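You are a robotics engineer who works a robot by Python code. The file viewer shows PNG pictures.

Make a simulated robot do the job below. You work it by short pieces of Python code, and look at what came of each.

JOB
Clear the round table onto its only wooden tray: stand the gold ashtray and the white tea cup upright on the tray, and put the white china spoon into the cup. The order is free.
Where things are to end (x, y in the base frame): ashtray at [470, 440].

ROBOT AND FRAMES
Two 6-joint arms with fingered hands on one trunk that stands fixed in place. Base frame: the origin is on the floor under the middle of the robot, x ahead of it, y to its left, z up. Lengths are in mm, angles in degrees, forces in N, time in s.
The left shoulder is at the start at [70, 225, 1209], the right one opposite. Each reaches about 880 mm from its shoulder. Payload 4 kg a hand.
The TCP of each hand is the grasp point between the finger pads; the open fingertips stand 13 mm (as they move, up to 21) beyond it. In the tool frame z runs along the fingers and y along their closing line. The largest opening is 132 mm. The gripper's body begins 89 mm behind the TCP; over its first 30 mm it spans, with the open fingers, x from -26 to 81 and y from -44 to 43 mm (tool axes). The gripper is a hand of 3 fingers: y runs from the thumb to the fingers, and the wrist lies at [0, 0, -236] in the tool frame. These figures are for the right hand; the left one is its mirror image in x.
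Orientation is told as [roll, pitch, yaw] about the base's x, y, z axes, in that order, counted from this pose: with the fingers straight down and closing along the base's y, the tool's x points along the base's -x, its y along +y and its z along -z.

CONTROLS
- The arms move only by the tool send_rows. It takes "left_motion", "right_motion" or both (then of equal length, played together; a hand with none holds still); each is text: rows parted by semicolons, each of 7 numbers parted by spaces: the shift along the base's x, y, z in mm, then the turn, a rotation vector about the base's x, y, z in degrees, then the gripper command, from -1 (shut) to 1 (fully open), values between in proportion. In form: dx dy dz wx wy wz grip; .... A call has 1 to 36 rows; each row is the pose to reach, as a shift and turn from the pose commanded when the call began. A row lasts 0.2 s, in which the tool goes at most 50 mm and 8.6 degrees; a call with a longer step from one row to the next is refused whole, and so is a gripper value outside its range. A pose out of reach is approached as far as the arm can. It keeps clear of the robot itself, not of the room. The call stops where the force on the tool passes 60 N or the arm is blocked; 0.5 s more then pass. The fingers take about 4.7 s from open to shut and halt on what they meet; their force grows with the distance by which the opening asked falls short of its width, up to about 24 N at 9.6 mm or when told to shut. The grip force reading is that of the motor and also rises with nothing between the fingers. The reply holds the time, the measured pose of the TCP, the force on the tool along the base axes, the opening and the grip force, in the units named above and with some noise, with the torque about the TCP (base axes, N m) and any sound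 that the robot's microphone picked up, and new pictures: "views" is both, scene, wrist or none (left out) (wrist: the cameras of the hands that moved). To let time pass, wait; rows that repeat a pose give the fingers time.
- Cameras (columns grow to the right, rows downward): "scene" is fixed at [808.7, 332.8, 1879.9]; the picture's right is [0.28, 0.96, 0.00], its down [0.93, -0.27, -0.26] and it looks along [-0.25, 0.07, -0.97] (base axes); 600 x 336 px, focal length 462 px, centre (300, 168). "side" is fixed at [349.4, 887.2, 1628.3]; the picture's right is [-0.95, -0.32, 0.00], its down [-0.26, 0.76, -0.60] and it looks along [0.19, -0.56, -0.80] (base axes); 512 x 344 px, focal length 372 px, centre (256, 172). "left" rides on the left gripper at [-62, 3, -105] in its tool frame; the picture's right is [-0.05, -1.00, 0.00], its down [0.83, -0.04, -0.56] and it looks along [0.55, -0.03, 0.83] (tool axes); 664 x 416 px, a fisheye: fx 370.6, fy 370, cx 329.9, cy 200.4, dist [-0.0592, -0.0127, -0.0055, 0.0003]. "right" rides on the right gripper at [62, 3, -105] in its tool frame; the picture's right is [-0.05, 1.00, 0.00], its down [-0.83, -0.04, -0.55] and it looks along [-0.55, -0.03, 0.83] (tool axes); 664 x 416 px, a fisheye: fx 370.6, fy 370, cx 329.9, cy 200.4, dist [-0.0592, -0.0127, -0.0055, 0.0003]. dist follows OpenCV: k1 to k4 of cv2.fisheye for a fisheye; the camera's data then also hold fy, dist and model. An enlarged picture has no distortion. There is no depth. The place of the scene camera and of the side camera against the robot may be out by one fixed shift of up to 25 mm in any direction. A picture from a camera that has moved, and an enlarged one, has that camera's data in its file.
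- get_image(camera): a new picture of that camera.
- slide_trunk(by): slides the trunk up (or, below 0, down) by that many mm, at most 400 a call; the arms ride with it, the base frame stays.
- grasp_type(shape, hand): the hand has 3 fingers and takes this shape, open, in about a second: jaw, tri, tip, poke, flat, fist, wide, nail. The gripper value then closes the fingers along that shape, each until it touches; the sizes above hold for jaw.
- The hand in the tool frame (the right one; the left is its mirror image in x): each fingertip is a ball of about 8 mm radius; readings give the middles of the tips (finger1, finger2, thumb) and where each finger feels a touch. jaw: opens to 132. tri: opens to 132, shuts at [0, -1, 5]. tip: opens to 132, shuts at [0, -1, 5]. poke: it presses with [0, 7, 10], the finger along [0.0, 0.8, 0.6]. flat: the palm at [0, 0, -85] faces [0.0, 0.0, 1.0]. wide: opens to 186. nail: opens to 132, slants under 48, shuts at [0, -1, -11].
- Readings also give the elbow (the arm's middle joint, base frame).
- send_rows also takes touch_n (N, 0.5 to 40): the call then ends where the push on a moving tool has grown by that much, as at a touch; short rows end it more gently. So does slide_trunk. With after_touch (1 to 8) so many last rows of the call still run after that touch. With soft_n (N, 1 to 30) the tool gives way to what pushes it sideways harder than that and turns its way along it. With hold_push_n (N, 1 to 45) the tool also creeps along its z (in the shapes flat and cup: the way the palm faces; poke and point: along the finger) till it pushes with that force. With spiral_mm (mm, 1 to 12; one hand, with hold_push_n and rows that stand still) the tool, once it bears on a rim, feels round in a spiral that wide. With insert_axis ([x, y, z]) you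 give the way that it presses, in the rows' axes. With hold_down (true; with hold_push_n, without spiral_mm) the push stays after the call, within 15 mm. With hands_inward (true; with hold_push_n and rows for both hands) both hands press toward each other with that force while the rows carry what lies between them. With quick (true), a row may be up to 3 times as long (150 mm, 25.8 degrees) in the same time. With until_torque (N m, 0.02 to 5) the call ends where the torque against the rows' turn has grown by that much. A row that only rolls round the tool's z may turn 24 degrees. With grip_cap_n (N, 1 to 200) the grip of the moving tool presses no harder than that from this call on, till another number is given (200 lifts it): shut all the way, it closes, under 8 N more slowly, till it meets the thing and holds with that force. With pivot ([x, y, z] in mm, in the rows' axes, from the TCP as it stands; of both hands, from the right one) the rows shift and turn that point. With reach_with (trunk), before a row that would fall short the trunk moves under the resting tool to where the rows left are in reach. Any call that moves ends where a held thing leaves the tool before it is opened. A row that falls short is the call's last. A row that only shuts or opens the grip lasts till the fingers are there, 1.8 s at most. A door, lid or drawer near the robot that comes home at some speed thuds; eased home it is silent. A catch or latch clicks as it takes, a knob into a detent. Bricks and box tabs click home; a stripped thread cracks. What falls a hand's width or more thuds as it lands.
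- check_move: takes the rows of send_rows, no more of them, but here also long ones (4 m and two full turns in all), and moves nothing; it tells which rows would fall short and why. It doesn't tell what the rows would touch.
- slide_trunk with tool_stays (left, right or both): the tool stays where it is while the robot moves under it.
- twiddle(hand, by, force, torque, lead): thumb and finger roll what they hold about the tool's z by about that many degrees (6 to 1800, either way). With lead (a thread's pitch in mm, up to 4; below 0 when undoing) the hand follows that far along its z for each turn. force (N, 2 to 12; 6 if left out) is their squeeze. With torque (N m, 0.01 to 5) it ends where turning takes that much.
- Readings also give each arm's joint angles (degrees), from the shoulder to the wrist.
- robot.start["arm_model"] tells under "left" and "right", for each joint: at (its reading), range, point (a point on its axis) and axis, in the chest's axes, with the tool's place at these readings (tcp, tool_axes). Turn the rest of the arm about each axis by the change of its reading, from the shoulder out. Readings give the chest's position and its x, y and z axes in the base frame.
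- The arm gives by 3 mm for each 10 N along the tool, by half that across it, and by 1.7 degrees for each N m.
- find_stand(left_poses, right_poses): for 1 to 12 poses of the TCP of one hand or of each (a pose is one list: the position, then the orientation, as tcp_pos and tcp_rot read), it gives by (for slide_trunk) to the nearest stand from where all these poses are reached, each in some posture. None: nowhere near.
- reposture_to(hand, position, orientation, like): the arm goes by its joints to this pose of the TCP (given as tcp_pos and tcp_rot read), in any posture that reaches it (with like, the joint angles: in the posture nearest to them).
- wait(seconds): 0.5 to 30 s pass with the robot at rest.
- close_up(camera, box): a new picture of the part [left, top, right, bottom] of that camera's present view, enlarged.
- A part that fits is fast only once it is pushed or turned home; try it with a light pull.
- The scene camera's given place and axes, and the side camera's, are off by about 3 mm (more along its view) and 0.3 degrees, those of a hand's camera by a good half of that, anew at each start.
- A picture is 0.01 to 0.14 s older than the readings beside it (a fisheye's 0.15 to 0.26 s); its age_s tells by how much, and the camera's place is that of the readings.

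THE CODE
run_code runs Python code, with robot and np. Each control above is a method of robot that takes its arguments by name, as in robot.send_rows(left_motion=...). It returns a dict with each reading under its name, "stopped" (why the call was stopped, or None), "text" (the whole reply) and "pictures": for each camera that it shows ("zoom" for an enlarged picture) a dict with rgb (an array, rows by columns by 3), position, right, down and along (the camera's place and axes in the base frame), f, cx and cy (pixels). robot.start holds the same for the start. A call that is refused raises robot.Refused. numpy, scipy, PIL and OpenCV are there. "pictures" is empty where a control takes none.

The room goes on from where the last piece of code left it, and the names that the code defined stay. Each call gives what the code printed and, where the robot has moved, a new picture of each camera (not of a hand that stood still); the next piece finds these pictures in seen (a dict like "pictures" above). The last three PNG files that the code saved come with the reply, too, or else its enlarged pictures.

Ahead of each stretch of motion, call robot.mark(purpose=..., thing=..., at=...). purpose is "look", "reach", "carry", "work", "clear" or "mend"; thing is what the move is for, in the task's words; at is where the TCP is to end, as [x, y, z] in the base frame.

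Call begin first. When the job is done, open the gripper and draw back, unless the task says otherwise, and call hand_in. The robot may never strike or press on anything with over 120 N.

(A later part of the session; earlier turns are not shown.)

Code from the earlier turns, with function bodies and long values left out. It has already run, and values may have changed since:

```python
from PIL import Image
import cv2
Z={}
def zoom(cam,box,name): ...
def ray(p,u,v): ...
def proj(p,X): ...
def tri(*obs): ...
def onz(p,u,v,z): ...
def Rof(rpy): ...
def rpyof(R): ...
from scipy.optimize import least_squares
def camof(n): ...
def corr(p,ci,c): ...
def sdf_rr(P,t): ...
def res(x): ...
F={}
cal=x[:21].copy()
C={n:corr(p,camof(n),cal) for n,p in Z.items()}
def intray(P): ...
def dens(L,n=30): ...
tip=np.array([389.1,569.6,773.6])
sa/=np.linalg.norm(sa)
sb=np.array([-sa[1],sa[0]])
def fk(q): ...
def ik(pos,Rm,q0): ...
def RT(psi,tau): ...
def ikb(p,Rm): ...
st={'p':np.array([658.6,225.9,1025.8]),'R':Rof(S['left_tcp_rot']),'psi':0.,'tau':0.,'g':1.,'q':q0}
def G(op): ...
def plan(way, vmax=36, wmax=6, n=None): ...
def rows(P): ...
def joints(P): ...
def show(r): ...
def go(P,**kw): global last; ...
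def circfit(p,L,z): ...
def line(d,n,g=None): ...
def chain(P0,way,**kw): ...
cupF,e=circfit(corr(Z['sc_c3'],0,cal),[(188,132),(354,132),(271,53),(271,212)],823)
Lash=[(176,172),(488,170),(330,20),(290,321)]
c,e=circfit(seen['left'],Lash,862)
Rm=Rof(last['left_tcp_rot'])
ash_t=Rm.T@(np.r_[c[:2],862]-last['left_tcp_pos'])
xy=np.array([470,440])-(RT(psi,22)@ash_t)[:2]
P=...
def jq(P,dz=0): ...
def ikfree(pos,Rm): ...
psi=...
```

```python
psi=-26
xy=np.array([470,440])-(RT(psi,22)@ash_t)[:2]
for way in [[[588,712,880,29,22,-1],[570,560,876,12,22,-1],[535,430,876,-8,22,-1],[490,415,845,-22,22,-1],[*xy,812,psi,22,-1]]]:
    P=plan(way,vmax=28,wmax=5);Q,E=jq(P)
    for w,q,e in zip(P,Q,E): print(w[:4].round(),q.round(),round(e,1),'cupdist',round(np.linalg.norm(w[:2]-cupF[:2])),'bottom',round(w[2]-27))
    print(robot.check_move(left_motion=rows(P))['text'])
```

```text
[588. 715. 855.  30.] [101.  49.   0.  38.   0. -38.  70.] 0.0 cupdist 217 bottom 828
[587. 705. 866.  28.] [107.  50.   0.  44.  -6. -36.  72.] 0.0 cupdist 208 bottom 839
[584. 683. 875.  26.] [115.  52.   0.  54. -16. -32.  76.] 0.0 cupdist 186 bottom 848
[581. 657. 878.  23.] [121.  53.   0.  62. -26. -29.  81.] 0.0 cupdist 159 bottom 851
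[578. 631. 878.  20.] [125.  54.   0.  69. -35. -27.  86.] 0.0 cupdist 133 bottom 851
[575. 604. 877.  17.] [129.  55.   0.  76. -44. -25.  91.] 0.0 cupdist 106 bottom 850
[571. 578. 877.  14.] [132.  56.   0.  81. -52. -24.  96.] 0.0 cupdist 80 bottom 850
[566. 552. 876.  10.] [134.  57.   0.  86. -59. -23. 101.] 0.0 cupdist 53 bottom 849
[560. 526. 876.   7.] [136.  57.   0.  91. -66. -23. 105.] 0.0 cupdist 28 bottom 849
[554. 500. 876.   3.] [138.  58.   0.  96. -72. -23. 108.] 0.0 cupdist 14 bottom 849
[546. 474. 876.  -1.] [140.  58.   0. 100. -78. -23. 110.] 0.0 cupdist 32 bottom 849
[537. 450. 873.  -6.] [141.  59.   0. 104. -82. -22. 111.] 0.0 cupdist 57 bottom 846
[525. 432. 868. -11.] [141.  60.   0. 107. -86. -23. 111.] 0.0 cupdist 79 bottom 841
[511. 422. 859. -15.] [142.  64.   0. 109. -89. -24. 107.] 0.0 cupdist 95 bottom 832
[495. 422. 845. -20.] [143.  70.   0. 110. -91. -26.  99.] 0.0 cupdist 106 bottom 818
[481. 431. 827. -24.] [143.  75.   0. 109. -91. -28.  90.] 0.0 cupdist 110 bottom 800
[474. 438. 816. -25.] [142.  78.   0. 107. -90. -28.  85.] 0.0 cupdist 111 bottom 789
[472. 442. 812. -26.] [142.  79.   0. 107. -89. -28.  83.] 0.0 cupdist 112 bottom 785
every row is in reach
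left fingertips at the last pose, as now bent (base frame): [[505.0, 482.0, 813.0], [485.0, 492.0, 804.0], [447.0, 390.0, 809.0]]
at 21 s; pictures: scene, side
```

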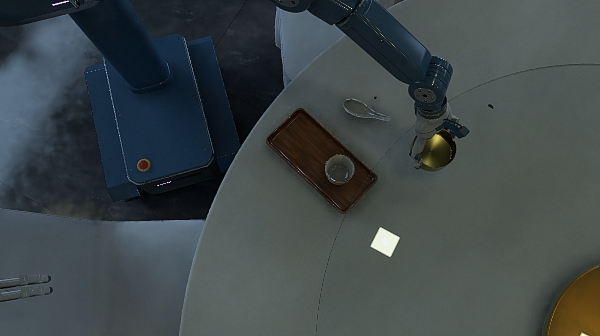

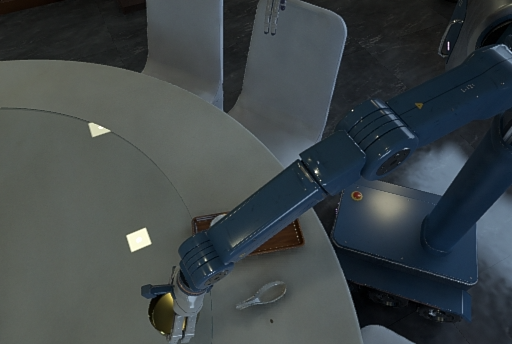

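```python
P=plan([[588,716,886,29.5,22,-1],[570,560,882,12,22,-1],[535,430,880,-8,22,-1],[490,417,848,-22,22,-1],[*xy,813,psi,22,-1]],vmax=26,wmax=5)
P=np.vstack([np.r_[st['p']+[0,0,4],30,22,-1],P]);P[1,2]+=3
ck=robot.check_move(left_motion=rows(P))['text'];print(ck)
if ck.startswith('every'):
    robot.mark(purpose='carry',thing='gold ashtray',at=[float(xy[0]),float(xy[1]),792])
    r=go(P)
    zoom('scene',[258,100,385,220],'sc_a2')
    zoom('side',[190,185,315,275],'sd_a2')
```

```text
every row is in reach
left fingertips at the last pose, as now bent (base frame): [[505.0, 482.0, 814.0], [485.0, 492.0, 805.0], [447.0, 390.0, 810.0]]
time: 26.0
left_tcp_pos: [472.0, 442.7, 814.5]
left_tcp_rot: [-0.9, -21.9, -26.0]
left_wrist_force: [0.4, -0.2, -1.7]
left_torque: [0.01, -0.01, -0.01]
left_opening: 88.2
left_grip_force: 20.0
left_shape: jaw
left_fingertips: [[-11.3, 50.8, 4.6], [12.1, 50.9, 4.7], [0.8, -56.2, 3.9]]
left_touch: [[-10.6, 45.7, 4.9], [11.6, 45.2, 5.7], [0.7, -51.3, -1.5]]
left_joint angles: [142.4, 78.5, 0.0, 105.9, -85.5, -28.3, 79.5]
left_elbow: [133.0, 545.4, 1240.2]
left joints allow a turn about the tool's z of: [250.0, -100.0]
chest position: [23.4, 0.8, 1209.3]
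sc_a2 (336, 600, 3) {'position': array([ 808.7,  332.8, 1879.9]), 'right': array([0.28, 0.96, 0.  ]), 'down': array([ 0.93, -0.27, -0.26]), 'along': array([-0.25,  0.07, -0.97]), 'f': 1292.4, 'cx': 239.8, 'cy': 190.4, 'age_s': 0.129}
sd_a2 (344, 512, 3) {'position': array([ 349.4,  887.2, 1628.3]), 'right': array([-0.95, -0.32,  0.  ]), 'down': array([-0.26,  0.76, -0.6 ]), 'along': array([ 0.19, -0.56, -0.8 ]), 'f': 1423.0, 'cx': 269.4, 'cy': -49.7, 'age_s': 0.118}
at 26 s; pictures: scene, left, side, sc_a2.png, sd_a2.png
```

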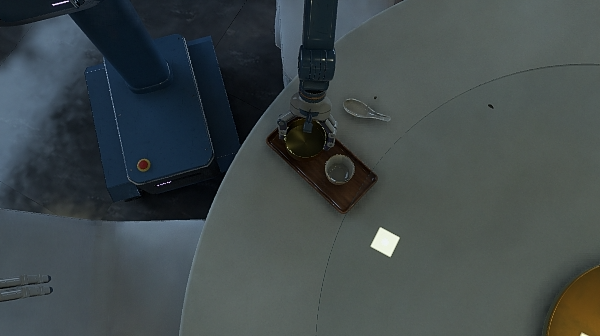

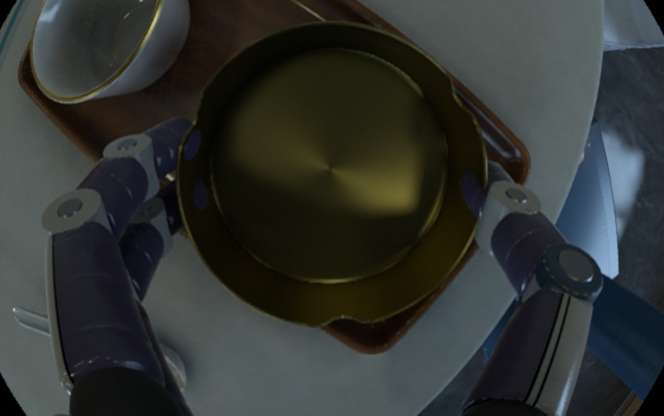

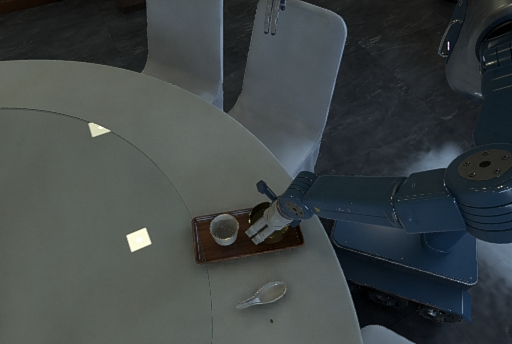

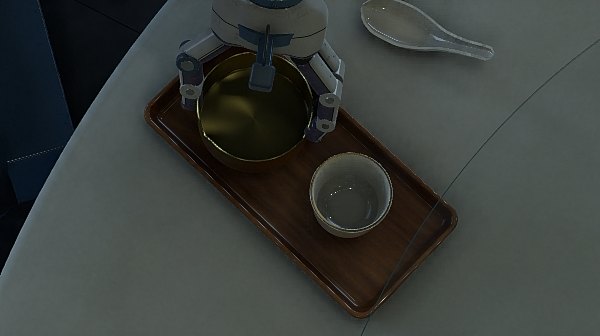

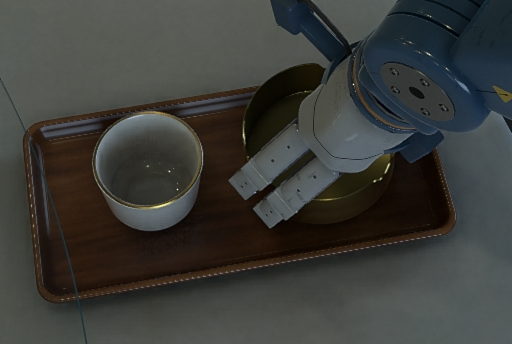

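```python
p=seen['left']
c,e=circfit(p,Lash,826);print('hand',c,intray(c))
print([intray(onz(p,u,v,777)) for u,v in [(362,0),(400,30),(500,121),(60,130),(90,159),(340,342),(430,307)]])
c2,e=circfit(corr(Z['sc_a2'],0,cal),[(197,108),(255,162),(312,104),(214,146)],826);print('scene',c2,e,intray(c2))
c3,e=circfit(corr(Z['sd_a2'],1,cal),[(242,130),(305,63),(330,201),(262,84),(385,172)],826);print('side',c3,e,intray(c3))
print(circfit(corr(Z['sd_a2'],1,cal),[(92,161),(203,158),(150,112),(146,209)],823))
```

```text
hand [471.41 441.9   49.61] [-55.8   0.9]
[array([-22.7, -67.2]), array([-44.3, -66.1]), array([-107. ,  -64.5]), array([73.3, 67.9]), array([44.8, 68.1]), array([-113.3,   69.3]), array([-138.5,   27.6])]
scene [472.92 441.11  49.46] 0.005392582887211006 [-54.8  -0.6]
side [470.77 443.33  50.59] 0.3241976554188355 [-55.6   2.4]
(array([568.76, 497.65,  34.88]), np.float64(0.34379113992869037))
at 26 s; pictures: none, as the robot has not moved
```

```python
P=np.array([np.r_[st['p']+[-1.4*min(1,(i+1)/3),-1.0*min(1,(i+1)/3),-d],st['psi'],st['tau'],-1] for i,d in enumerate([5,10,14,17,19.5,22,24.5,27])])
r=go(P,touch_n=3)
```

```text
time: 27.9
left_tcp_pos: [469.5, 441.7, 795.4]
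left_tcp_rot: [-1.0, -21.9, -25.8]
left_wrist_force: [0.3, -0.4, -0.9]
left_torque: [0.04, -0.07, -0.03]
left_opening: 87.9
left_grip_force: 19.8
left_shape: jaw
left_fingertips: [[-11.3, 50.8, 4.6], [12.1, 50.9, 4.7], [0.8, -56.2, 3.9]]
left_touch: [[-9.5, 46.3, 5.8], [10.9, 45.8, 6.2], [1.0, -51.6, -3.2]]
left_joint angles: [133.9, 71.2, 0.0, 104.4, -79.0, -18.6, 78.1]
left_elbow: [168.6, 529.0, 1259.2]
left joints allow a turn about the tool's z of: [240.0, -100.0]
chest position: [23.4, 0.5, 1209.2]
stopped in row 7 (left hand): the force on the tool changed by as much as was asked; the commanded pose now lies on the row's line, as far along as the tool got
at 28 s; pictures: scene, left, side
```

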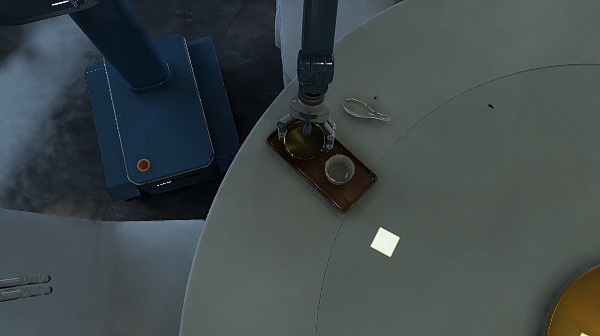

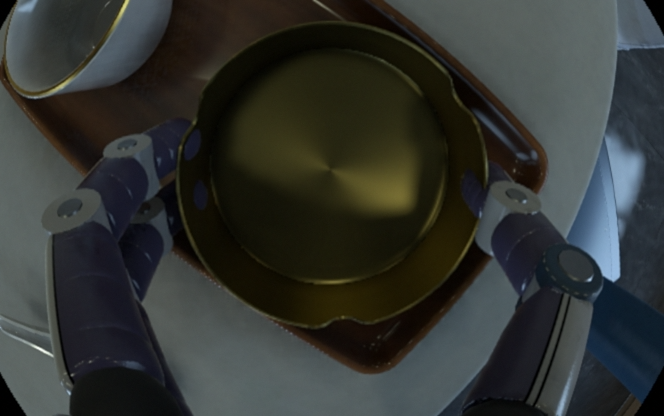

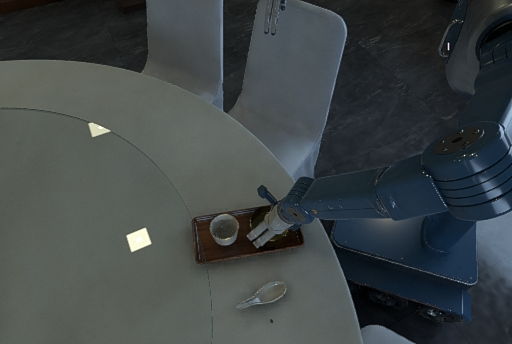

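```python
zoom('side',[232,195,312,255],'sd_a3')
zoom('scene',[268,112,345,172],'sc_a3')
print('glass z from hand view',[ (z,round(float(np.linalg.norm(onz(C['l_tray1'],412,0,z)[:2]-F['glass'][:2])),1),round(float(np.linalg.norm(onz(C['l_tray1'],440,0,z)[:2]-F['glass'][:2])),1)) for z in [810,815,820,825]])
```

```text
sd_a3 (344, 512, 3) {'position': array([ 349.4,  887.2, 1628.3]), 'right': array([-0.95, -0.32,  0.  ]), 'down': array([-0.26,  0.76, -0.6 ]), 'along': array([ 0.19, -0.56, -0.8 ]), 'f': 2134.5, 'cx': 164.3, 'cy': -131.9, 'age_s': 0.1}
sc_a3 (336, 600, 3) {'position': array([ 808.7,  332.8, 1879.9]), 'right': array([0.28, 0.96, 0.  ]), 'down': array([ 0.93, -0.27, -0.26]), 'along': array([-0.25,  0.07, -0.97]), 'f': 2584.8, 'cx': 263.6, 'cy': 313.6, 'age_s': 0.111}
glass z from hand view [(810, 685.5, 691.0), (815, 688.2, 693.7), (820, 691.0, 696.3), (825, 693.8, 699.0)]
at 28 s; pictures: sd_a3.png, sc_a3.png
```

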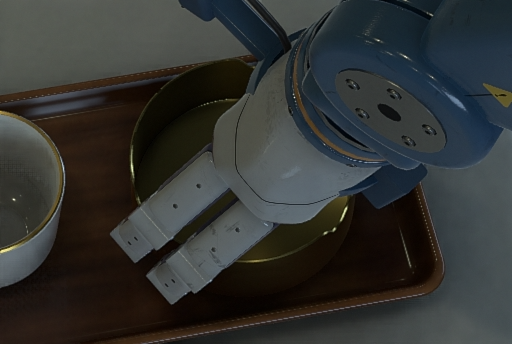

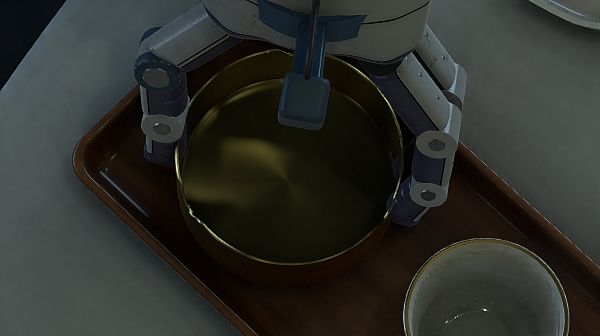

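```python
sg=tip[:2]+103*sa-0.9*sb;print(sg)
for tau in [10,14,20]:
    for z in [792,830,860]:
        print(tau,z,ik(np.r_[sg,z],RT(47,tau),[120,60,0,75,-60,-25,130])[0].round())
for psi in [-10,-25,-40]:
    h=np.array([np.cos(np.radians(psi)),np.sin(np.radians(psi))])
    for z in [863,925]:
        print('place',psi,z,ik(np.r_[cupF[:2]+36*h,z],RT(psi,64),[110,55,0,70,70,-40,-50])[0].round())
keep=dict(st);st['g']=G(106)
P=plan([[470,441,846,-22,13,G(106)],[462,520,868,10,8,G(70)],[456,625,858,42,11,G(40)],[sg[0]-3,sg[1]-3,826,47,14,G(40)]],vmax=28,wmax=6)
joints(P);st.update(keep)
print(robot.check_move(left_motion=rows(P))['text'])
```

```text
[460.05 644.27]
10 792 [121.  62.   0.  74. -52. -31. 121.]
10 830 [133.  68.   0.  78. -66. -39. 128.]
10 860 [143.  73.   0.  80. -74. -48. 130.]
14 792 [124.  66.   0.  79. -67. -28. 133.]
14 830 [138.  73.   0.  82. -80. -39. 137.]
14 860 [152.  81.   0.  85. -90. -51. 138.]
20 792 [129.  70.   0.  85. -93. -27. 153.]
20 830 [ 149.   85.    0.   88. -104.  -46.  147.]
20 860 [ 160.   90.    0.   89. -106.  -57.  143.]
place -10 863 [117.  62.   0.  91. 105. -39. -85.]
place -10 925 [145.  84.   0.  98.  92. -10. -92.]
place -25 863 [112.  59.   0.  81.  79. -46. -64.]
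place -25 925 [135.  73.   0.  88.  51. -30. -49.]
place -40 863 [104.  54.   0.  67.  66. -61. -53.]
place -40 925 [122.  63.   0.  75.  48. -52. -44.]
[469.5 441.8 801.3 -25.3  20.9   0.6] [136.  73.   0. 106. -86. -22.  85.] 0.0
[469.5 443.3 815.3 -23.6  18.4   0.6] [140.  73.   0. 107. -88. -28.  88.] 0.0
[469.  449.2 832.9 -19.9  15.2   0.6] [144.  73.   0. 107. -88. -35.  93.] 0.0
[468.1 459.1 845.7 -15.1  12.8   0.5] [147.  74.   0. 107. -88. -40.  97.] 0.0
[466.9 471.1 853.5  -9.9  11.2   0.4] [149.  75.   0. 106. -88. -44. 101.] 0.0
[465.6 484.1 858.   -4.6  10.3   0.3] [151.  76.   0. 105. -88. -48. 104.] 0.0
[464.3 497.9 861.    0.8   9.6   0.2] [153.  78.   0. 103. -89. -51. 108.] 0.0
[463.1 512.6 863.1   6.2   9.2   0.1] [155.  80.   0. 102. -90. -54. 111.] 0.0
[461.9 528.  864.3  11.6   9.    0. ] [157.  83.   0. 100. -91. -56. 114.] 0.0
[460.8 544.2 864.5  17.1   9.   -0. ] [159.  85.   0.  98. -93. -59. 118.] 0.0
[459.7 561.1 863.9  22.5   9.2  -0.1] [161.  88.   0.  96. -95. -62. 120.] 0.0
[458.7 578.7 862.3  27.9   9.7  -0.2] [162.  90.   0.  93. -97. -63. 123.] 0.0
[457.8 596.3 858.9  33.3  10.3  -0.3] [ 166.   94.    0.   91. -101.  -66.  126.] 0.0
[457.1 613.8 852.3  38.6  11.2  -0.3] [ 169.   98.    0.   88. -105.  -69.  129.] 0.0
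[456.8 629.3 841.8  43.3  12.4  -0.4] [ 170.  101.    0.   86. -108.  -68.  132.] 1.2
[456.9 638.3 831.1  46.1  13.5  -0.4] [ 170.  102.    0.   85. -111.  -67.  134.] 2.7
[457.1 641.3 826.   47.   14.   -0.4] [ 170.  103.    0.   84. -112.  -67.  134.] 3.3
every row is in reach
left fingertips at the last pose, as now bent (base frame): [[429.0, 685.0, 824.0], [413.0, 668.0, 818.0], [500.0, 603.0, 820.0]]
at 28 s; pictures: scene, side
```

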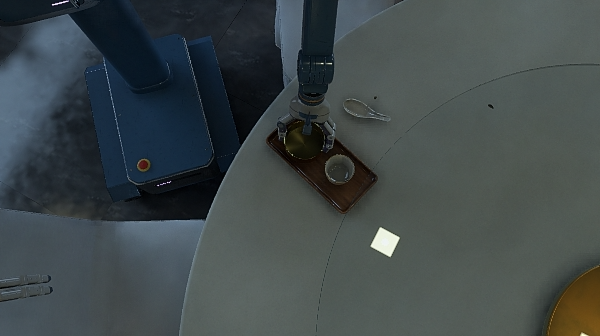

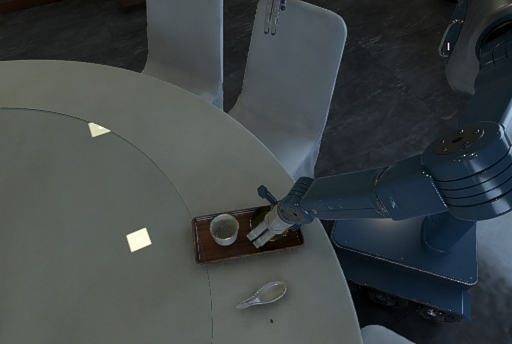

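```python
keep=dict(st);st['g']=G(106);st['p']=st['p']+[0,0,50]
P=plan([[466,520,852,10,12,G(60)],[458,615,848,42,12,G(40)],[sg[0]-3,sg[1]-3,824,47,14,G(40)]],vmax=28,wmax=6)
Q,E=jq(P,50)
for w,q,e in zip(P,Q,E): print(w.round(1),q.round(),round(e,1))
st.update(p=np.r_[sg,792.],psi=47,tau=14,g=-1,q=Q[-1])
h=np.array([np.cos(np.radians(-25)),np.sin(np.radians(-25))]);pl=cupF[:2]+36*h
P=plan([[sg[0],sg[1],850,40,14,-1],[540,590,915,-15,22,-1],[*(pl+[-8,20]),930,-25,52,-1],[*pl,925,-25,64,-1]],vmax=28,wmax=6.5)
Q,E=jq(P,50)
for w,q,e in zip(P,Q,E): print(w.round(1),q.round(),round(e,1))
print(ik(np.r_[pl,813],RT(-25,64),Q[-1]))
st.update(keep)
```

```text
[469.4 444.4 845.6 -24.5  21.6   0.6] [135.  72.   0. 105. -86. -20.  86.] 0.0
[469.1 451.1 846.2 -21.5  20.7   0.5] [136.  73.   0. 105. -89. -21.  91.] 0.0
[468.6 461.9 847.  -16.7  19.5   0.4] [136.  73.   0. 105. -92. -23.  97.] 0.0
[468.  474.1 847.8 -11.3  18.1   0.3] [137.  73.   0. 104. -93. -25. 104.] 0.0
[467.3 486.5 848.6  -5.8  16.8   0.2] [137.  73.   0. 103. -93. -27. 109.] 0.0
[466.6 499.2 849.3  -0.4  15.6   0.1] [136.  72.   0. 101. -92. -28. 113.] 0.0
[465.9 512.3 849.8   5.   14.5   0. ] [136.  71.   0. 100. -91. -29. 117.] 0.0
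[465.  525.8 850.3  10.5  13.5  -0. ] [135.  70.   0.  98. -89. -30. 120.] 0.0
[464.1 539.9 850.5  16.   12.7  -0.1] [135.  70.   0.  96. -86. -31. 123.] 0.0
[463.  554.8 850.4  21.6  12.2  -0.2] [134.  69.   0.  94. -83. -31. 125.] 0.0
[461.7 570.9 849.8  27.1  12.   -0.3] [133.  69.   0.  91. -81. -31. 128.] 0.0
[460.3 588.  848.   32.7  12.1  -0.3] [131.  69.   0.  88. -79. -31. 130.] 0.0
[459.  606.2 843.7  38.3  12.4  -0.3] [129.  67.   0.  85. -75. -30. 132.] 0.0
[457.8 624.4 836.   43.2  13.   -0.4] [125.  66.   0.  82. -70. -27. 133.] 0.0
[457.2 636.7 827.9  46.1  13.7  -0.4] [121.  64.   0.  79. -65. -25. 133.] 0.0
[457.1 641.3 824.   47.   14.   -0.4] [120.  63.   0.  78. -63. -24. 132.] 0.0
[460.2 644.2 798.3  46.2  14.   -1. ] [110.  58.   0.  73. -46. -19. 120.] 0.0
[461.6 643.2 813.7  43.5  14.2  -1. ] [115.  61.   0.  75. -54. -21. 122.] 0.0
[466.7 639.8 834.9  37.9  14.7  -1. ] [122.  65.   0.  78. -62. -24. 120.] 0.0
[473.9 634.9 851.5  31.6  15.4  -1. ] [127.  67.   0.  80. -66. -27. 116.] 0.0
[482.  629.4 863.9  25.4  16.2  -1. ] [131.  69.   0.  81. -67. -28. 109.] 0.0
[490.6 623.6 873.9  19.1  17.1  -1. ] [133.  69.   0.  81. -66. -29. 101.] 0.0
[499.5 617.5 882.1  12.9  17.9  -1. ] [134.  69.   0.  81. -62. -29.  92.] 0.0
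[508.8 610.9 889.4   6.7  19.   -1. ] [135.  69.   0.  81. -57. -29.  82.] 0.0
[518.5 603.1 896.7   0.5  20.6  -1. ] [135.  68.   0.  80. -51. -28.  72.] 0.0
[528.9 593.7 903.9  -5.4  22.7  -1. ] [135.  68.   0.  80. -45. -28.  61.] 0.0
[539.8 582.4 910.7 -10.9  25.7  -1. ] [136.  68.   0.  80. -37. -27.  49.] 0.0
[551.3 568.5 916.7 -15.8  29.8  -1. ] [135.  68.   0.  80. -27. -25.  36.] 0.0
[562.7 552.3 921.4 -19.2  35.   -1. ] [135.  68.   0.  81. -14. -23.  20.] 0.0
[573.  535.3 924.3 -21.3  41.   -1. ] [134.  69.   0.  83.   4. -22.   1.] 0.0
[582.3 519.1 926.2 -22.9  47.1  -1. ] [131.  68.   0.  83.  28. -23. -22.] 0.0
[590.4 504.3 927.  -24.1  53.3  -1. ] [127.  67.   0.  83.  50. -28. -43.] 0.0
[596.4 492.4 926.5 -24.8  59.   -1. ] [121.  64.   0.  83.  65. -36. -55.] 0.0
[599.4 485.7 925.6 -25.   62.5  -1. ] [118.  62.   0.  82.  73. -41. -61.] 0.0
[600.4 483.2 925.  -25.   64.   -1. ] [116.  62.   0.  82.  75. -43. -63.] 0.0
(array([ 97.41,  51.13,   0.  ,  72.45,  91.01, -56.21, -66.08]), np.float64(5.312137532843465e-13))
at 28 s; pictures: none, as the robot has not moved
```

```python
robot.mark(purpose='clear',thing='gold ashtray',at=[470,442,845])
r=go(line([0,0,0],3,G(105)))
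if r['left_opening']>98:
    r=robot.slide_trunk(by=50);show(r)
    st['p']=np.array(r['left_tcp_pos']);st['R']=Rof(r['left_tcp_rot'])
    P=plan([[466,520,852,10,12,G(50)],[458,615,848,42,12,G(38)],[sg[0]-3,sg[1]-3,822,47,14,G(38)]],vmax=28,wmax=6)
    ck=robot.check_move(left_motion=rows(P))['text'];print(ck)
    if ck.startswith('every') and st['p'][2]>840:
        robot.mark(purpose='reach',thing='white china spoon',at=[float(sg[0]),float(sg[1]),792])
        r=go(P)
        zoom('left',[220,40,440,300],'l_sp2')
        zoom('side',[215,240,305,325],'sd_sp2')
        zoom('scene',[258,100,385,220],'sc_a4')
```

```text
time: 29.6
left_tcp_pos: [470.3, 441.7, 794.0]
left_tcp_rot: [0.1, -22.0, -26.2]
left_wrist_force: [-1.0, 0.8, 0.0]
left_mean force: [-0.13, 0.03, -0.36]
left_torque: [-0.03, 0.06, -0.04]
left_opening: 105.2
left_grip_force: 0.1
left_shape: jaw
left_fingertips: [[-11.7, 60.2, 4.4], [12.2, 59.8, 4.5], [0.0, -62.1, 4.7]]
left_joint angles: [133.7, 71.0, 0.0, 104.9, -83.6, -17.9, 82.3]
left_elbow: [165.5, 529.3, 1262.1]
left joints allow a turn about the tool's z of: [250.0, -90.0]
chest position: [23.7, 0.5, 1209.3]
time: 30.8
left_tcp_pos: [470.2, 441.9, 843.3]
left_tcp_rot: [-0.1, -22.0, -26.0]
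left_wrist_force: [-1.4, -0.1, -0.7]
left_torque: [-0.04, 0.01, 0.0]
left_opening: 105.2
left_grip_force: 0.0
left_shape: jaw
left_fingertips: [[-11.7, 60.2, 4.4], [12.2, 59.8, 4.5], [0.0, -62.1, 4.7]]
left_joint angles: [134.1, 71.8, 0.0, 105.0, -84.0, -18.5, 82.2]
left_elbow: [161.7, 533.4, 1306.9]
chest position: [24.3, 0.6, 1259.2]
every row is in reach
left fingertips at the last pose, as now bent (base frame): [[422.0, 691.0, 822.0], [406.0, 674.0, 816.0], [503.0, 600.0, 818.0]]
time: 34.5
left_tcp_pos: [457.6, 642.3, 822.2]
left_tcp_rot: [1.1, -13.8, 46.9]
left_wrist_force: [-0.4, 0.2, 0.5]
left_torque: [0.01, -0.04, 0.0]
left_opening: 40.2
left_grip_force: 0.1
left_shape: jaw
left_fingertips: [[-11.9, 28.4, 5.7], [11.6, 27.4, 5.0], [0.2, -28.1, 3.9]]
left_joint angles: [118.6, 62.1, 0.0, 77.4, -63.3, -24.3, 133.1]
left_elbow: [216.2, 510.5, 1306.6]
left joints allow a turn about the tool's z of: [300.0, -40.0]
chest position: [25.1, 0.7, 1259.6]
l_sp2 (664, 664, 3) {'position': array([481. , 667.8, 939.4]), 'right': array([ 0.77, -0.64, -0.01]), 'down': array([-0.6 , -0.72,  0.34]), 'along': array([-0.23, -0.26, -0.94]), 'f': 854.6, 'cx': 331.6, 'cy': 418.0, 'age_s': 0.219}
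sd_sp2 (344, 512, 3) {'position': array([ 349.4,  887.2, 1628.3]), 'right': array([-0.95, -0.32,  0.  ]), 'down': array([-0.26,  0.76, -0.6 ]), 'along': array([ 0.19, -0.56, -0.8 ]), 'f': 1506.7, 'cx': 239.8, 'cy': -275.2, 'age_s': 0.065}
sc_a4 (336, 600, 3) {'position': array([ 808.7,  332.8, 1879.9]), 'right': array([0.28, 0.96, 0.  ]), 'down': array([ 0.93, -0.27, -0.26]), 'along': array([-0.25,  0.07, -0.97]), 'f': 1292.4, 'cx': 239.8, 'cy': 190.4, 'age_s': 0.075}
at 34 s; pictures: scene, right, left, side, l_sp2.png, sd_sp2.png, sc_a4.png
```

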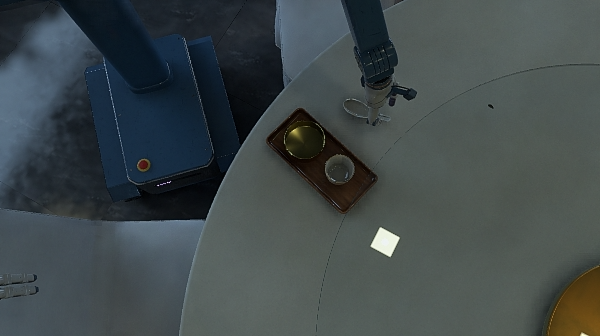

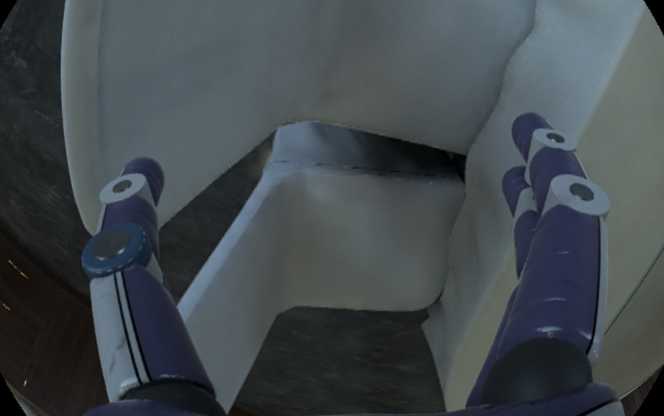

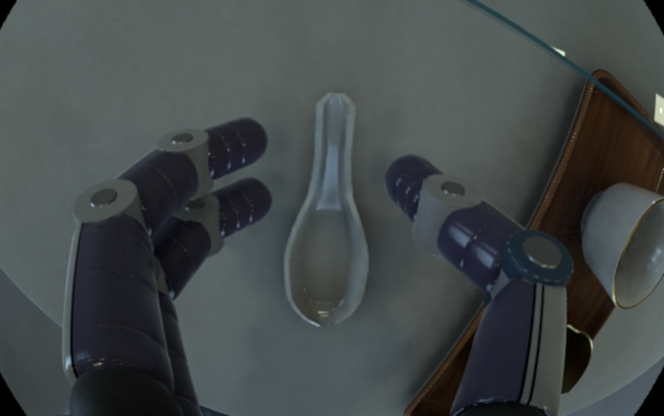

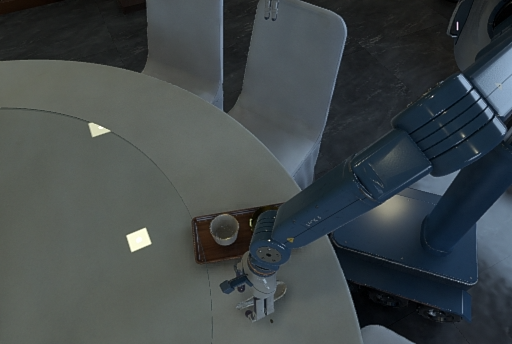

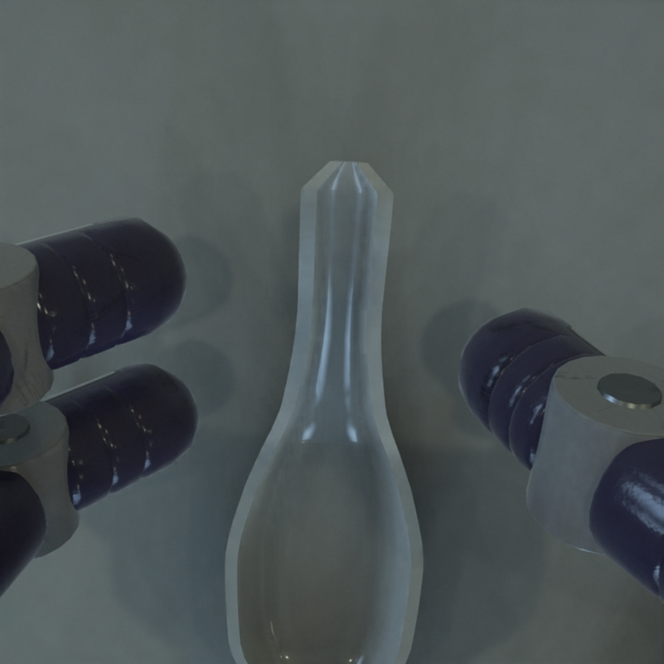

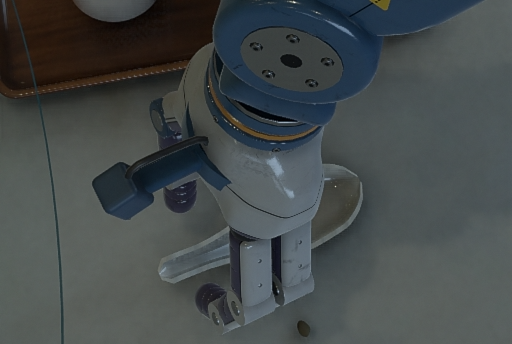

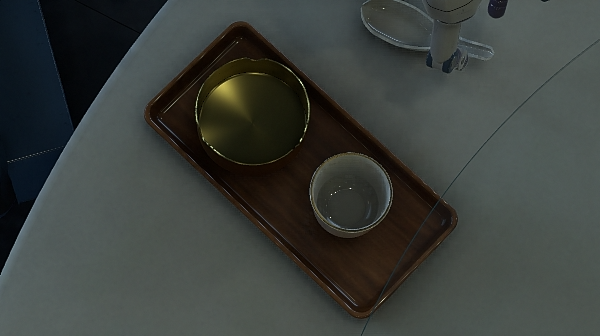

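```python
def sp(X): X=np.array(X);return np.array([(X-tip)[:2]@sa,(X-tip)[:2]@sb,X[2]])
for obs in [[('l_sp2',301,191),('l_sp1',191,149),('sc_spoon',480,229),('sd_spoon',100,275),('l_spoon',228,334)],[('l_sp2',394,194),('l_sp1',304,119),('sc_spoon',461,269),('sd_spoon',80,233),('l_spoon',250,290)]]:
    O=[(C.get(n,Z[n]),u,v) for n,u,v in obs]
    for sub in [O[:2],O[2:],O,[O[0],O[3]],[O[0],O[4]]]:
        X,e=tri(*sub);print(sp(X),e)
print(sp(onz(seen['left'],323,326,774.5)))
for (u,v),z in [((297,290),790),((385,290),790),((290,380),784.5),((383,380),784.5)]: print(sp(onz(Z['l_sp2'],u,v,z)))
c,e=circfit(corr(Z['sc_a4'],0,cal),[(195,112),(310,112),(252,165),(230,62)],806);print('ash',c,e,intray(c))
tips=np.array(last['left_tcp_pos'])+np.array(last['left_fingertips'])@Rof(last['left_tcp_rot']).T
print(proj(Z['l_sp2'],tips),proj(corr(Z['sd_sp2'],1,cal),tips))
```

```text
[122.25   5.78 801.6 ] [0.6, 0.6]
[123.34   6.67 797.4 ] [0.3, 0.2, 0.3]
[122.61   6.13 798.8 ] [1.1, 1.7, 0.9, 1.4, 0.7]
[122.09   5.51 792.7 ] [0.9, 0.9]
[122.29   5.15 798.8 ] [0.5, 0.5]
[122.66  -8.88 801.8 ] [0.5, 0.5]
[123.32  -8.26 797.  ] [0.2, 0.3, 0.1]
[122.67  -8.73 798.5 ] [1.0, 1.8, 0.8, 1.1, 1.0]
[121.91 -10.12 790.2 ] [0.5, 0.5]
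[122.49  -9.72 798.3 ] [0.5, 0.5]
[ -1.54  -2.16 774.5 ]
[104.03   5.66 790.  ]
[104.91  -9.84 790.  ]
[ 85.61   6.49 784.5 ]
[ 86.63 -11.12 784.5 ]
ash [469.37 440.63  49.92] 0.4763379046127696 [-58.2   0.8]
[[129.32 262.55]
 [147.01 406.55]
 [518.25 362.89]] [[208.77 297.47]
 [246.61 277.22]
 [180.23 193.7 ]]
at 34 s; pictures: none, as the robot has not moved
```

```python
g=tip[:2]+101.5*sa-1.4*sb
P=plan([[*g,793.2,47,17,G(30)]],vmax=16)
r=go(P)
if abs(r['left_tcp_pos'][2]-793.2)<2.5:
    r=go(line([0,0,0],2,-1),grip_cap_n=10)
zoom('left',[220,60,440,320],'l_sp3')
zoom('side',[215,250,305,325],'sd_sp3')
```

```text
time: 36.0
left_tcp_pos: [459.3, 642.8, 794.5]
left_tcp_rot: [0.7, -16.4, 46.7]
left_wrist_force: [0.5, 0.5, 0.2]
left_torque: [0.0, -0.02, 0.0]
left_opening: 31.3
left_grip_force: 0.1
left_shape: jaw
left_fingertips: [[-12.0, 23.3, 4.6], [11.3, 22.9, 4.8], [0.3, -23.7, 4.1]]
left_joint angles: [110.4, 58.5, 0.0, 75.5, -59.5, -15.8, 133.9]
left_elbow: [240.0, 498.4, 1290.2]
left joints allow a turn about the tool's z of: [300.0, -40.0]
chest position: [25.0, 0.8, 1259.6]
time: 37.5
left_tcp_pos: [459.1, 642.8, 794.7]
left_tcp_rot: [0.7, -16.3, 46.7]
left_wrist_force: [-0.7, 0.2, -0.6]
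left_mean force: [0.1, -0.04, 0.11]
left_torque: [-0.02, 0.02, 0.01]
left_opening: 13.7
left_grip_force: 10.2
left_shape: jaw
left_fingertips: [[-12.5, 12.4, 4.4], [13.0, 14.3, 4.7], [1.2, -15.1, 3.0]]
left_touch: [[-10.5, 6.3, 2.3], [11.8, 7.6, 4.5], [-0.1, -8.2, 5.3]]
left_joint angles: [110.5, 58.5, 0.0, 75.5, -59.5, -15.8, 133.9]
left_elbow: [240.0, 498.4, 1290.2]
left joints allow a turn about the tool's z of: [300.0, -40.0]
chest position: [24.9, 0.8, 1259.6]
l_sp3 (664, 664, 3) {'position': array([478.1, 665.7, 911.7]), 'right': array([ 0.76, -0.65,  0.  ]), 'down': array([-0.62, -0.73,  0.3 ]), 'along': array([-0.19, -0.23, -0.95]), 'f': 862.6, 'cx': 331.4, 'cy': 361.3, 'age_s': 0.229}
sd_sp3 (344, 512, 3) {'position': array([ 349.4,  887.2, 1628.3]), 'right': array([-0.95, -0.32,  0.  ]), 'down': array([-0.26,  0.76, -0.6 ]), 'along': array([ 0.19, -0.56, -0.8 ]), 'f': 1707.6, 'cx': 237.7, 'cy': -357.8, 'age_s': 0.108}
at 38 s; pictures: scene, left, side, l_sp3.png, sd_sp3.png
```

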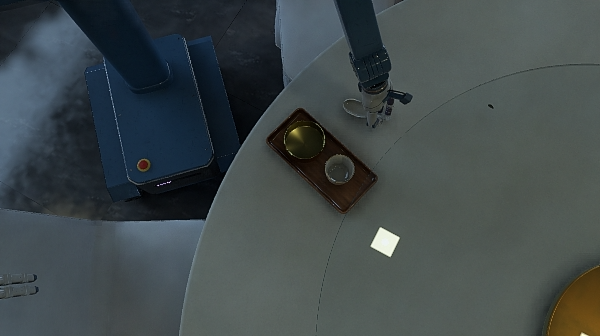

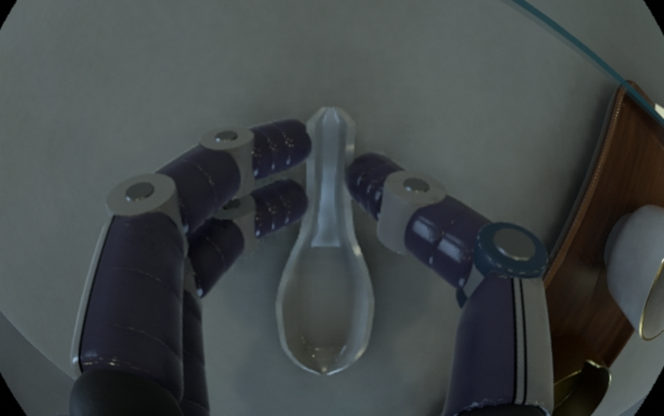

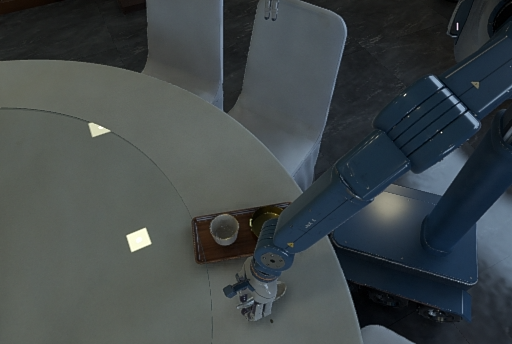

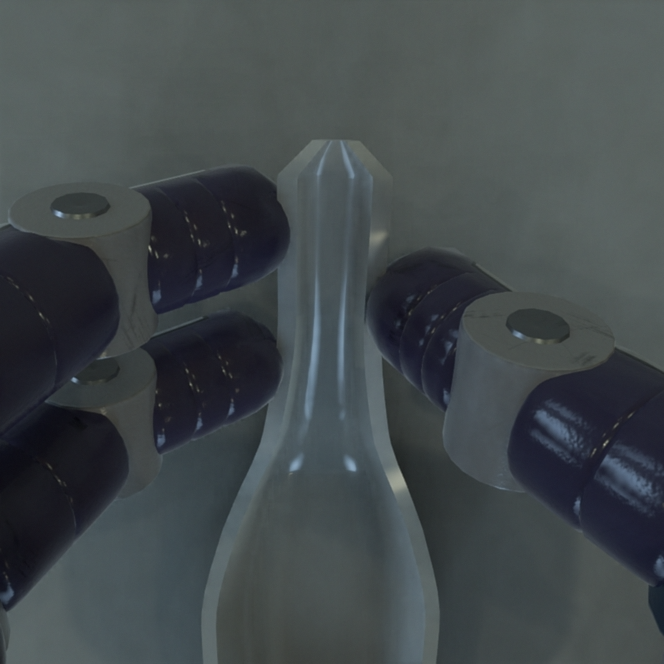

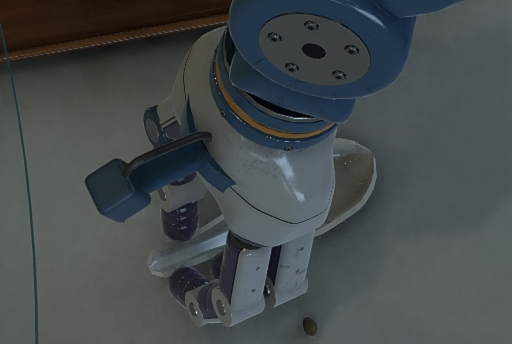

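```python
Rg=Rof(last['left_tcp_rot']);pg=np.array(last['left_tcp_pos'])
prof=[(0,1.5,775),(4.2,9.8,775.3),(10.7,16.1,775.2),(20,20.2,775.3),(32,21.4,775.5),(45,21.4,775.8),(56.5,19,776.4),(68.5,14.8,778),(81,10.3,781.8),(92,8.4,785.8),(104,7.7,790.5),(115,7.6,795.2),(123,7.4,798.3),(128,2.6,798.5)]
under=[(0,773),(4,766),(12,761.5),(35,761.3),(65,761.5),(80,768),(92,776),(104,782.5),(115,788),(127,794)]
def S3(s,b,z): return np.r_[tip[:2]+(s-.6)*sa+(b-1.3)*sb,z]
edge=np.array([S3(s,w,z) for s,w,z in prof]+[S3(s,-w,z) for s,w,z in prof[::-1]]);und=np.array([S3(s,0,z) for s,z in under])
edge_t=(edge-pg)@Rg;und_t=(und-pg)@Rg;tip_t=(edge_t[0]+edge_t[-1])/2;print(tip_t)
def overlay(p,sets,name,k=1):
    im=cv2.resize(p['rgb'],None,fx=k,fy=k).copy();im=np.clip(im*1.6,0,255).astype(np.uint8)
    for X,col in sets:
        for u,v in proj(p,X)*k: cv2.circle(im,(int(round(u)),int(round(v))),2,col,-1)
    Image.fromarray(im).save(name)
overlay(seen['left'],[(edge,(255,0,0))],'ov.png',2)
psi=-25;tau=71;h=np.array([np.cos(np.radians(psi)),np.sin(np.radians(psi))]);cupC=np.array([568.2,498.0])
hov=np.r_[cupC-17*h,840]-RT(psi,tau)@tip_t;print(hov)
P=plan([[g[0],g[1],852,43,16,-1],[535,595,918,-15,22,-1],[*(hov[:2]+[-8,20]),938,psi,56,-1],[*hov,psi,tau,-1]],vmax=26,wmax=6)
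Q,E=jq(P,50)
for w,q in zip(P,Q):
    X=w[:3]+np.vstack([edge_t,und_t])@RT(w[3],w[4]).T
    print(w[:5].round(),q.round(),'tip',X[0].round(),'minz',X[:,2].min().round(),'cupd',np.linalg.norm(X[:,:2]-cupC,axis=1).min().round())
print(robot.check_move(left_motion=rows(P))['text'])
```

```text
[103.31  -0.44  -9.69]
[591.77 487.5  934.53]
[459. 643. 799.  47.  17.] [112.  60.   0.  77. -63. -16. 136.] tip [389. 570. 778.] minz 765.0 cupd 159.0
[461. 642. 813.  45.  17.] [117.  62.   0.  78. -68. -19. 136.] tip [388. 571. 792.] minz 779.0 cupd 159.0
[465. 639. 834.  40.  17.] [124.  66.   0.  81. -73. -23. 132.] tip [387. 574. 813.] minz 800.0 cupd 159.0
[471. 635. 851.  35.  17.] [129.  69.   0.  82. -76. -27. 126.] tip [387. 578. 830.] minz 816.0 cupd 156.0
[478. 631. 863.  29.  18.] [133.  71.   0.  83. -76. -29. 119.] tip [389. 583. 841.] minz 828.0 cupd 152.0
[485. 626. 873.  23.  18.] [136.  72.   0.  83. -75. -30. 111.] tip [392. 587. 850.] minz 837.0 cupd 143.0
[492. 622. 881.  18.  19.] [137.  72.   0.  83. -72. -30. 103.] tip [396. 592. 857.] minz 844.0 cupd 134.0
[500. 617. 887.  12.  19.] [138.  72.   0.  82. -67. -30.  93.] tip [401. 597. 862.] minz 850.0 cupd 125.0
[508. 612. 894.   6.  20.] [138.  72.   0.  82. -62. -30.  84.] tip [408. 602. 867.] minz 855.0 cupd 116.0
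[516. 605. 900.   1.  21.] [138.  71.   0.  81. -57. -30.  74.] tip [416. 605. 872.] minz 859.0 cupd 105.0
[524. 598. 907.  -5.  23.] [139.  71.   0.  81. -51. -29.  65.] tip [426. 607. 875.] minz 863.0 cupd 94.0
[533. 589. 913. -10.  26.] [139.  71.   0.  81. -45. -28.  54.] tip [437. 606. 877.] minz 865.0 cupd 82.0
[542. 578. 919. -14.  29.] [139.  72.   0.  81. -38. -27.  44.] tip [450. 602. 877.] minz 866.0 cupd 68.0
[551. 565. 924. -18.  34.] [140.  73.   0.  82. -29. -26.  32.] tip [464. 594. 875.] minz 865.0 cupd 54.0
[559. 551. 928. -20.  39.] [140.  74.   0.  83. -19. -23.  20.] tip [479. 582. 870.] minz 863.0 cupd 40.0
[567. 538. 931. -22.  45.] [139.  75.   0.  84.  -3. -22.   3.] tip [492. 568. 865.] minz 859.0 cupd 29.0
[574. 525. 933. -23.  50.] [136.  75.   0.  84.  19. -23. -19.] tip [506. 554. 860.] minz 855.0 cupd 19.0
[580. 513. 935. -24.  56.] [131.  73.   0.  84.  42. -27. -40.] tip [520. 541. 855.] minz 850.0 cupd 9.0
[585. 502. 935. -25.  61.] [125.  70.   0.  84.  59. -35. -54.] tip [533. 528. 849.] minz 846.0 cupd 4.0
[589. 494. 935. -25.  66.] [119.  66.   0.  83.  71. -44. -62.] tip [544. 516. 844.] minz 842.0 cupd 6.0
[591. 489. 935. -25.  70.] [115.  64.   0.  82.  77. -50. -66.] tip [551. 509. 841.] minz 839.0 cupd 3.0
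[592. 487. 935. -25.  71.] [113.  63.   0.  81.  79. -52. -67.] tip [553. 507. 840.] minz 838.0 cupd 1.0
every row is in reach
left fingertips at the last pose, as now bent (base frame): [[605.0, 496.0, 945.0], [598.0, 500.0, 922.0], [588.0, 472.0, 934.0]]
at 38 s; pictures: scene, side, ov.png
```

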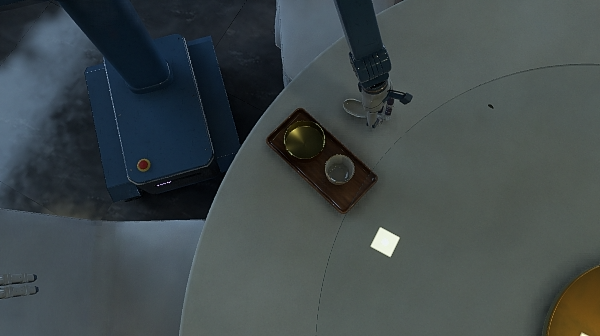

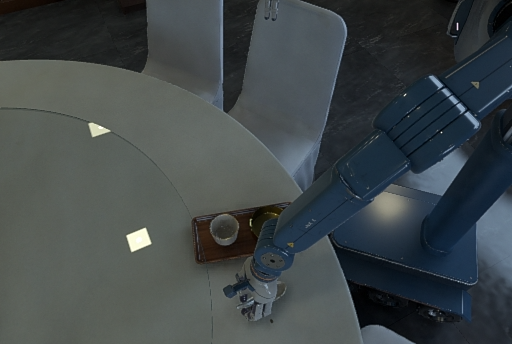

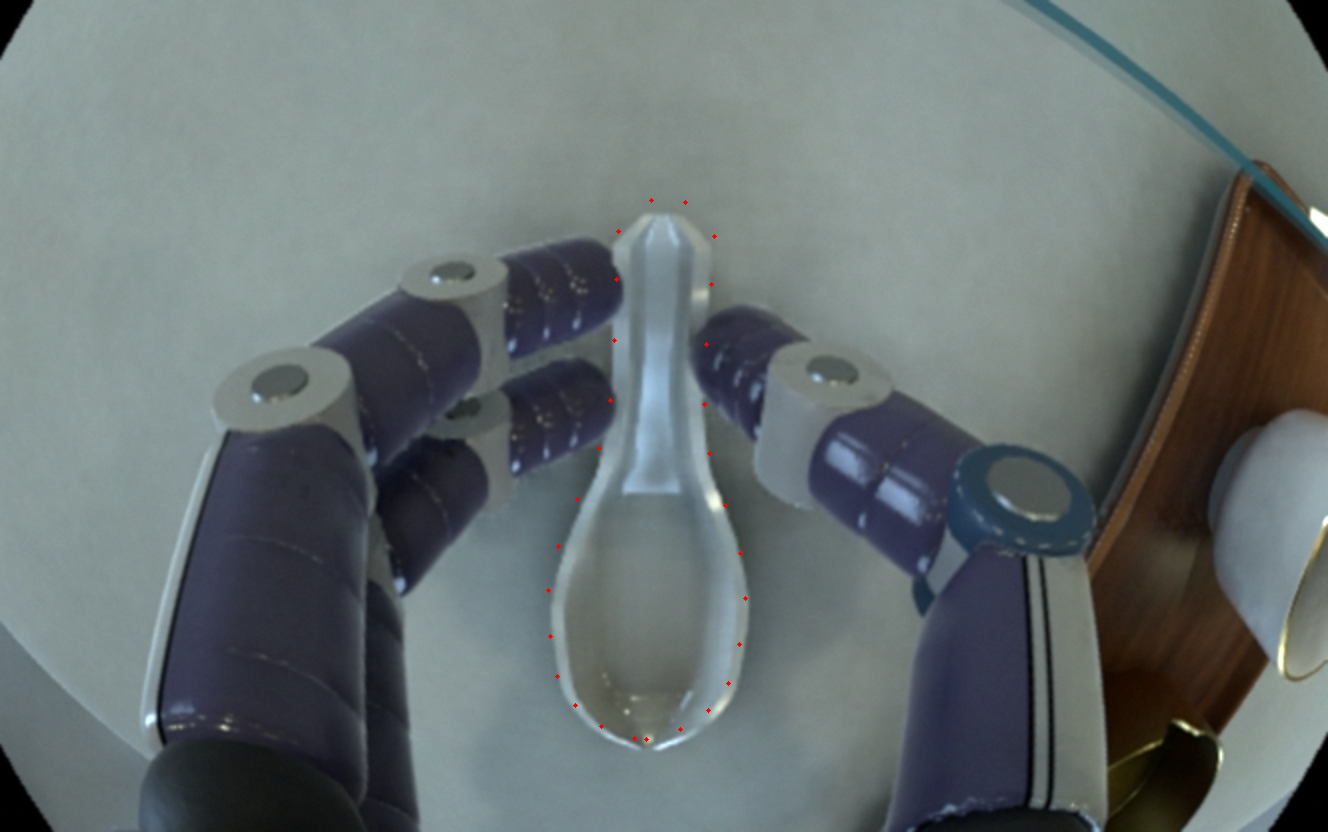

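```python
d=Rg.T@np.r_[-2*sa,0];edge_t+=d;und_t+=d;tip_t=tip_t+d
robot.mark(purpose='carry',thing='white china spoon',at=[float(hov[0]),float(hov[1]),871])
r=go(P)
zoom('left',[220,160,440,410],'l_sp4')
zoom('side',[175,185,265,260],'sd_sp4')
zoom('scene',[305,140,385,205],'sc_sp4')
```

```text
time: 42.2
left_tcp_pos: [591.2, 486.4, 936.8]
left_tcp_rot: [0.6, -71.5, -24.5]
left_wrist_force: [0.9, -0.7, 0.4]
left_torque: [0.03, 0.0, 0.0]
left_opening: 13.8
left_grip_force: 10.1
left_shape: jaw
left_fingertips: [[-11.4, 11.9, 4.3], [11.8, 13.1, 4.8], [1.2, -15.1, 3.0]]
left_touch: [[-11.4, 6.8, 2.0], [12.1, 8.3, 3.6], [0.4, -8.5, 5.0]]
left_joint angles: [114.4, 64.2, 0.0, 82.9, 80.4, -51.5, -69.3]
left_elbow: [208.3, 516.9, 1288.5]
left joints allow a turn about the tool's z of: [100.0, -240.0]
chest position: [25.1, 0.8, 1259.6]
l_sp4 (664, 664, 3) {'position': array([ 518.7,  522.9, 1028. ]), 'right': array([-0.39, -0.92,  0.05]), 'down': array([-0.74,  0.28, -0.61]), 'along': array([ 0.55, -0.27, -0.79]), 'f': 831.2, 'cx': 331.5, 'cy': 94.5, 'age_s': 0.218}
sd_sp4 (344, 512, 3) {'position': array([ 349.4,  887.2, 1628.3]), 'right': array([-0.95, -0.32,  0.  ]), 'down': array([-0.26,  0.76, -0.6 ]), 'along': array([ 0.19, -0.56, -0.8 ]), 'f': 1707.6, 'cx': 421.1, 'cy': -59.6, 'age_s': 0.063}
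sc_sp4 (336, 600, 3) {'position': array([ 808.7,  332.8, 1879.9]), 'right': array([0.28, 0.96, 0.  ]), 'down': array([ 0.93, -0.27, -0.26]), 'along': array([-0.25,  0.07, -0.97]), 'f': 2386.0, 'cx': 67.4, 'cy': 144.7, 'age_s': 0.074}
at 42 s; pictures: scene, left, side, l_sp4.png, sd_sp4.png, sc_sp4.png
```

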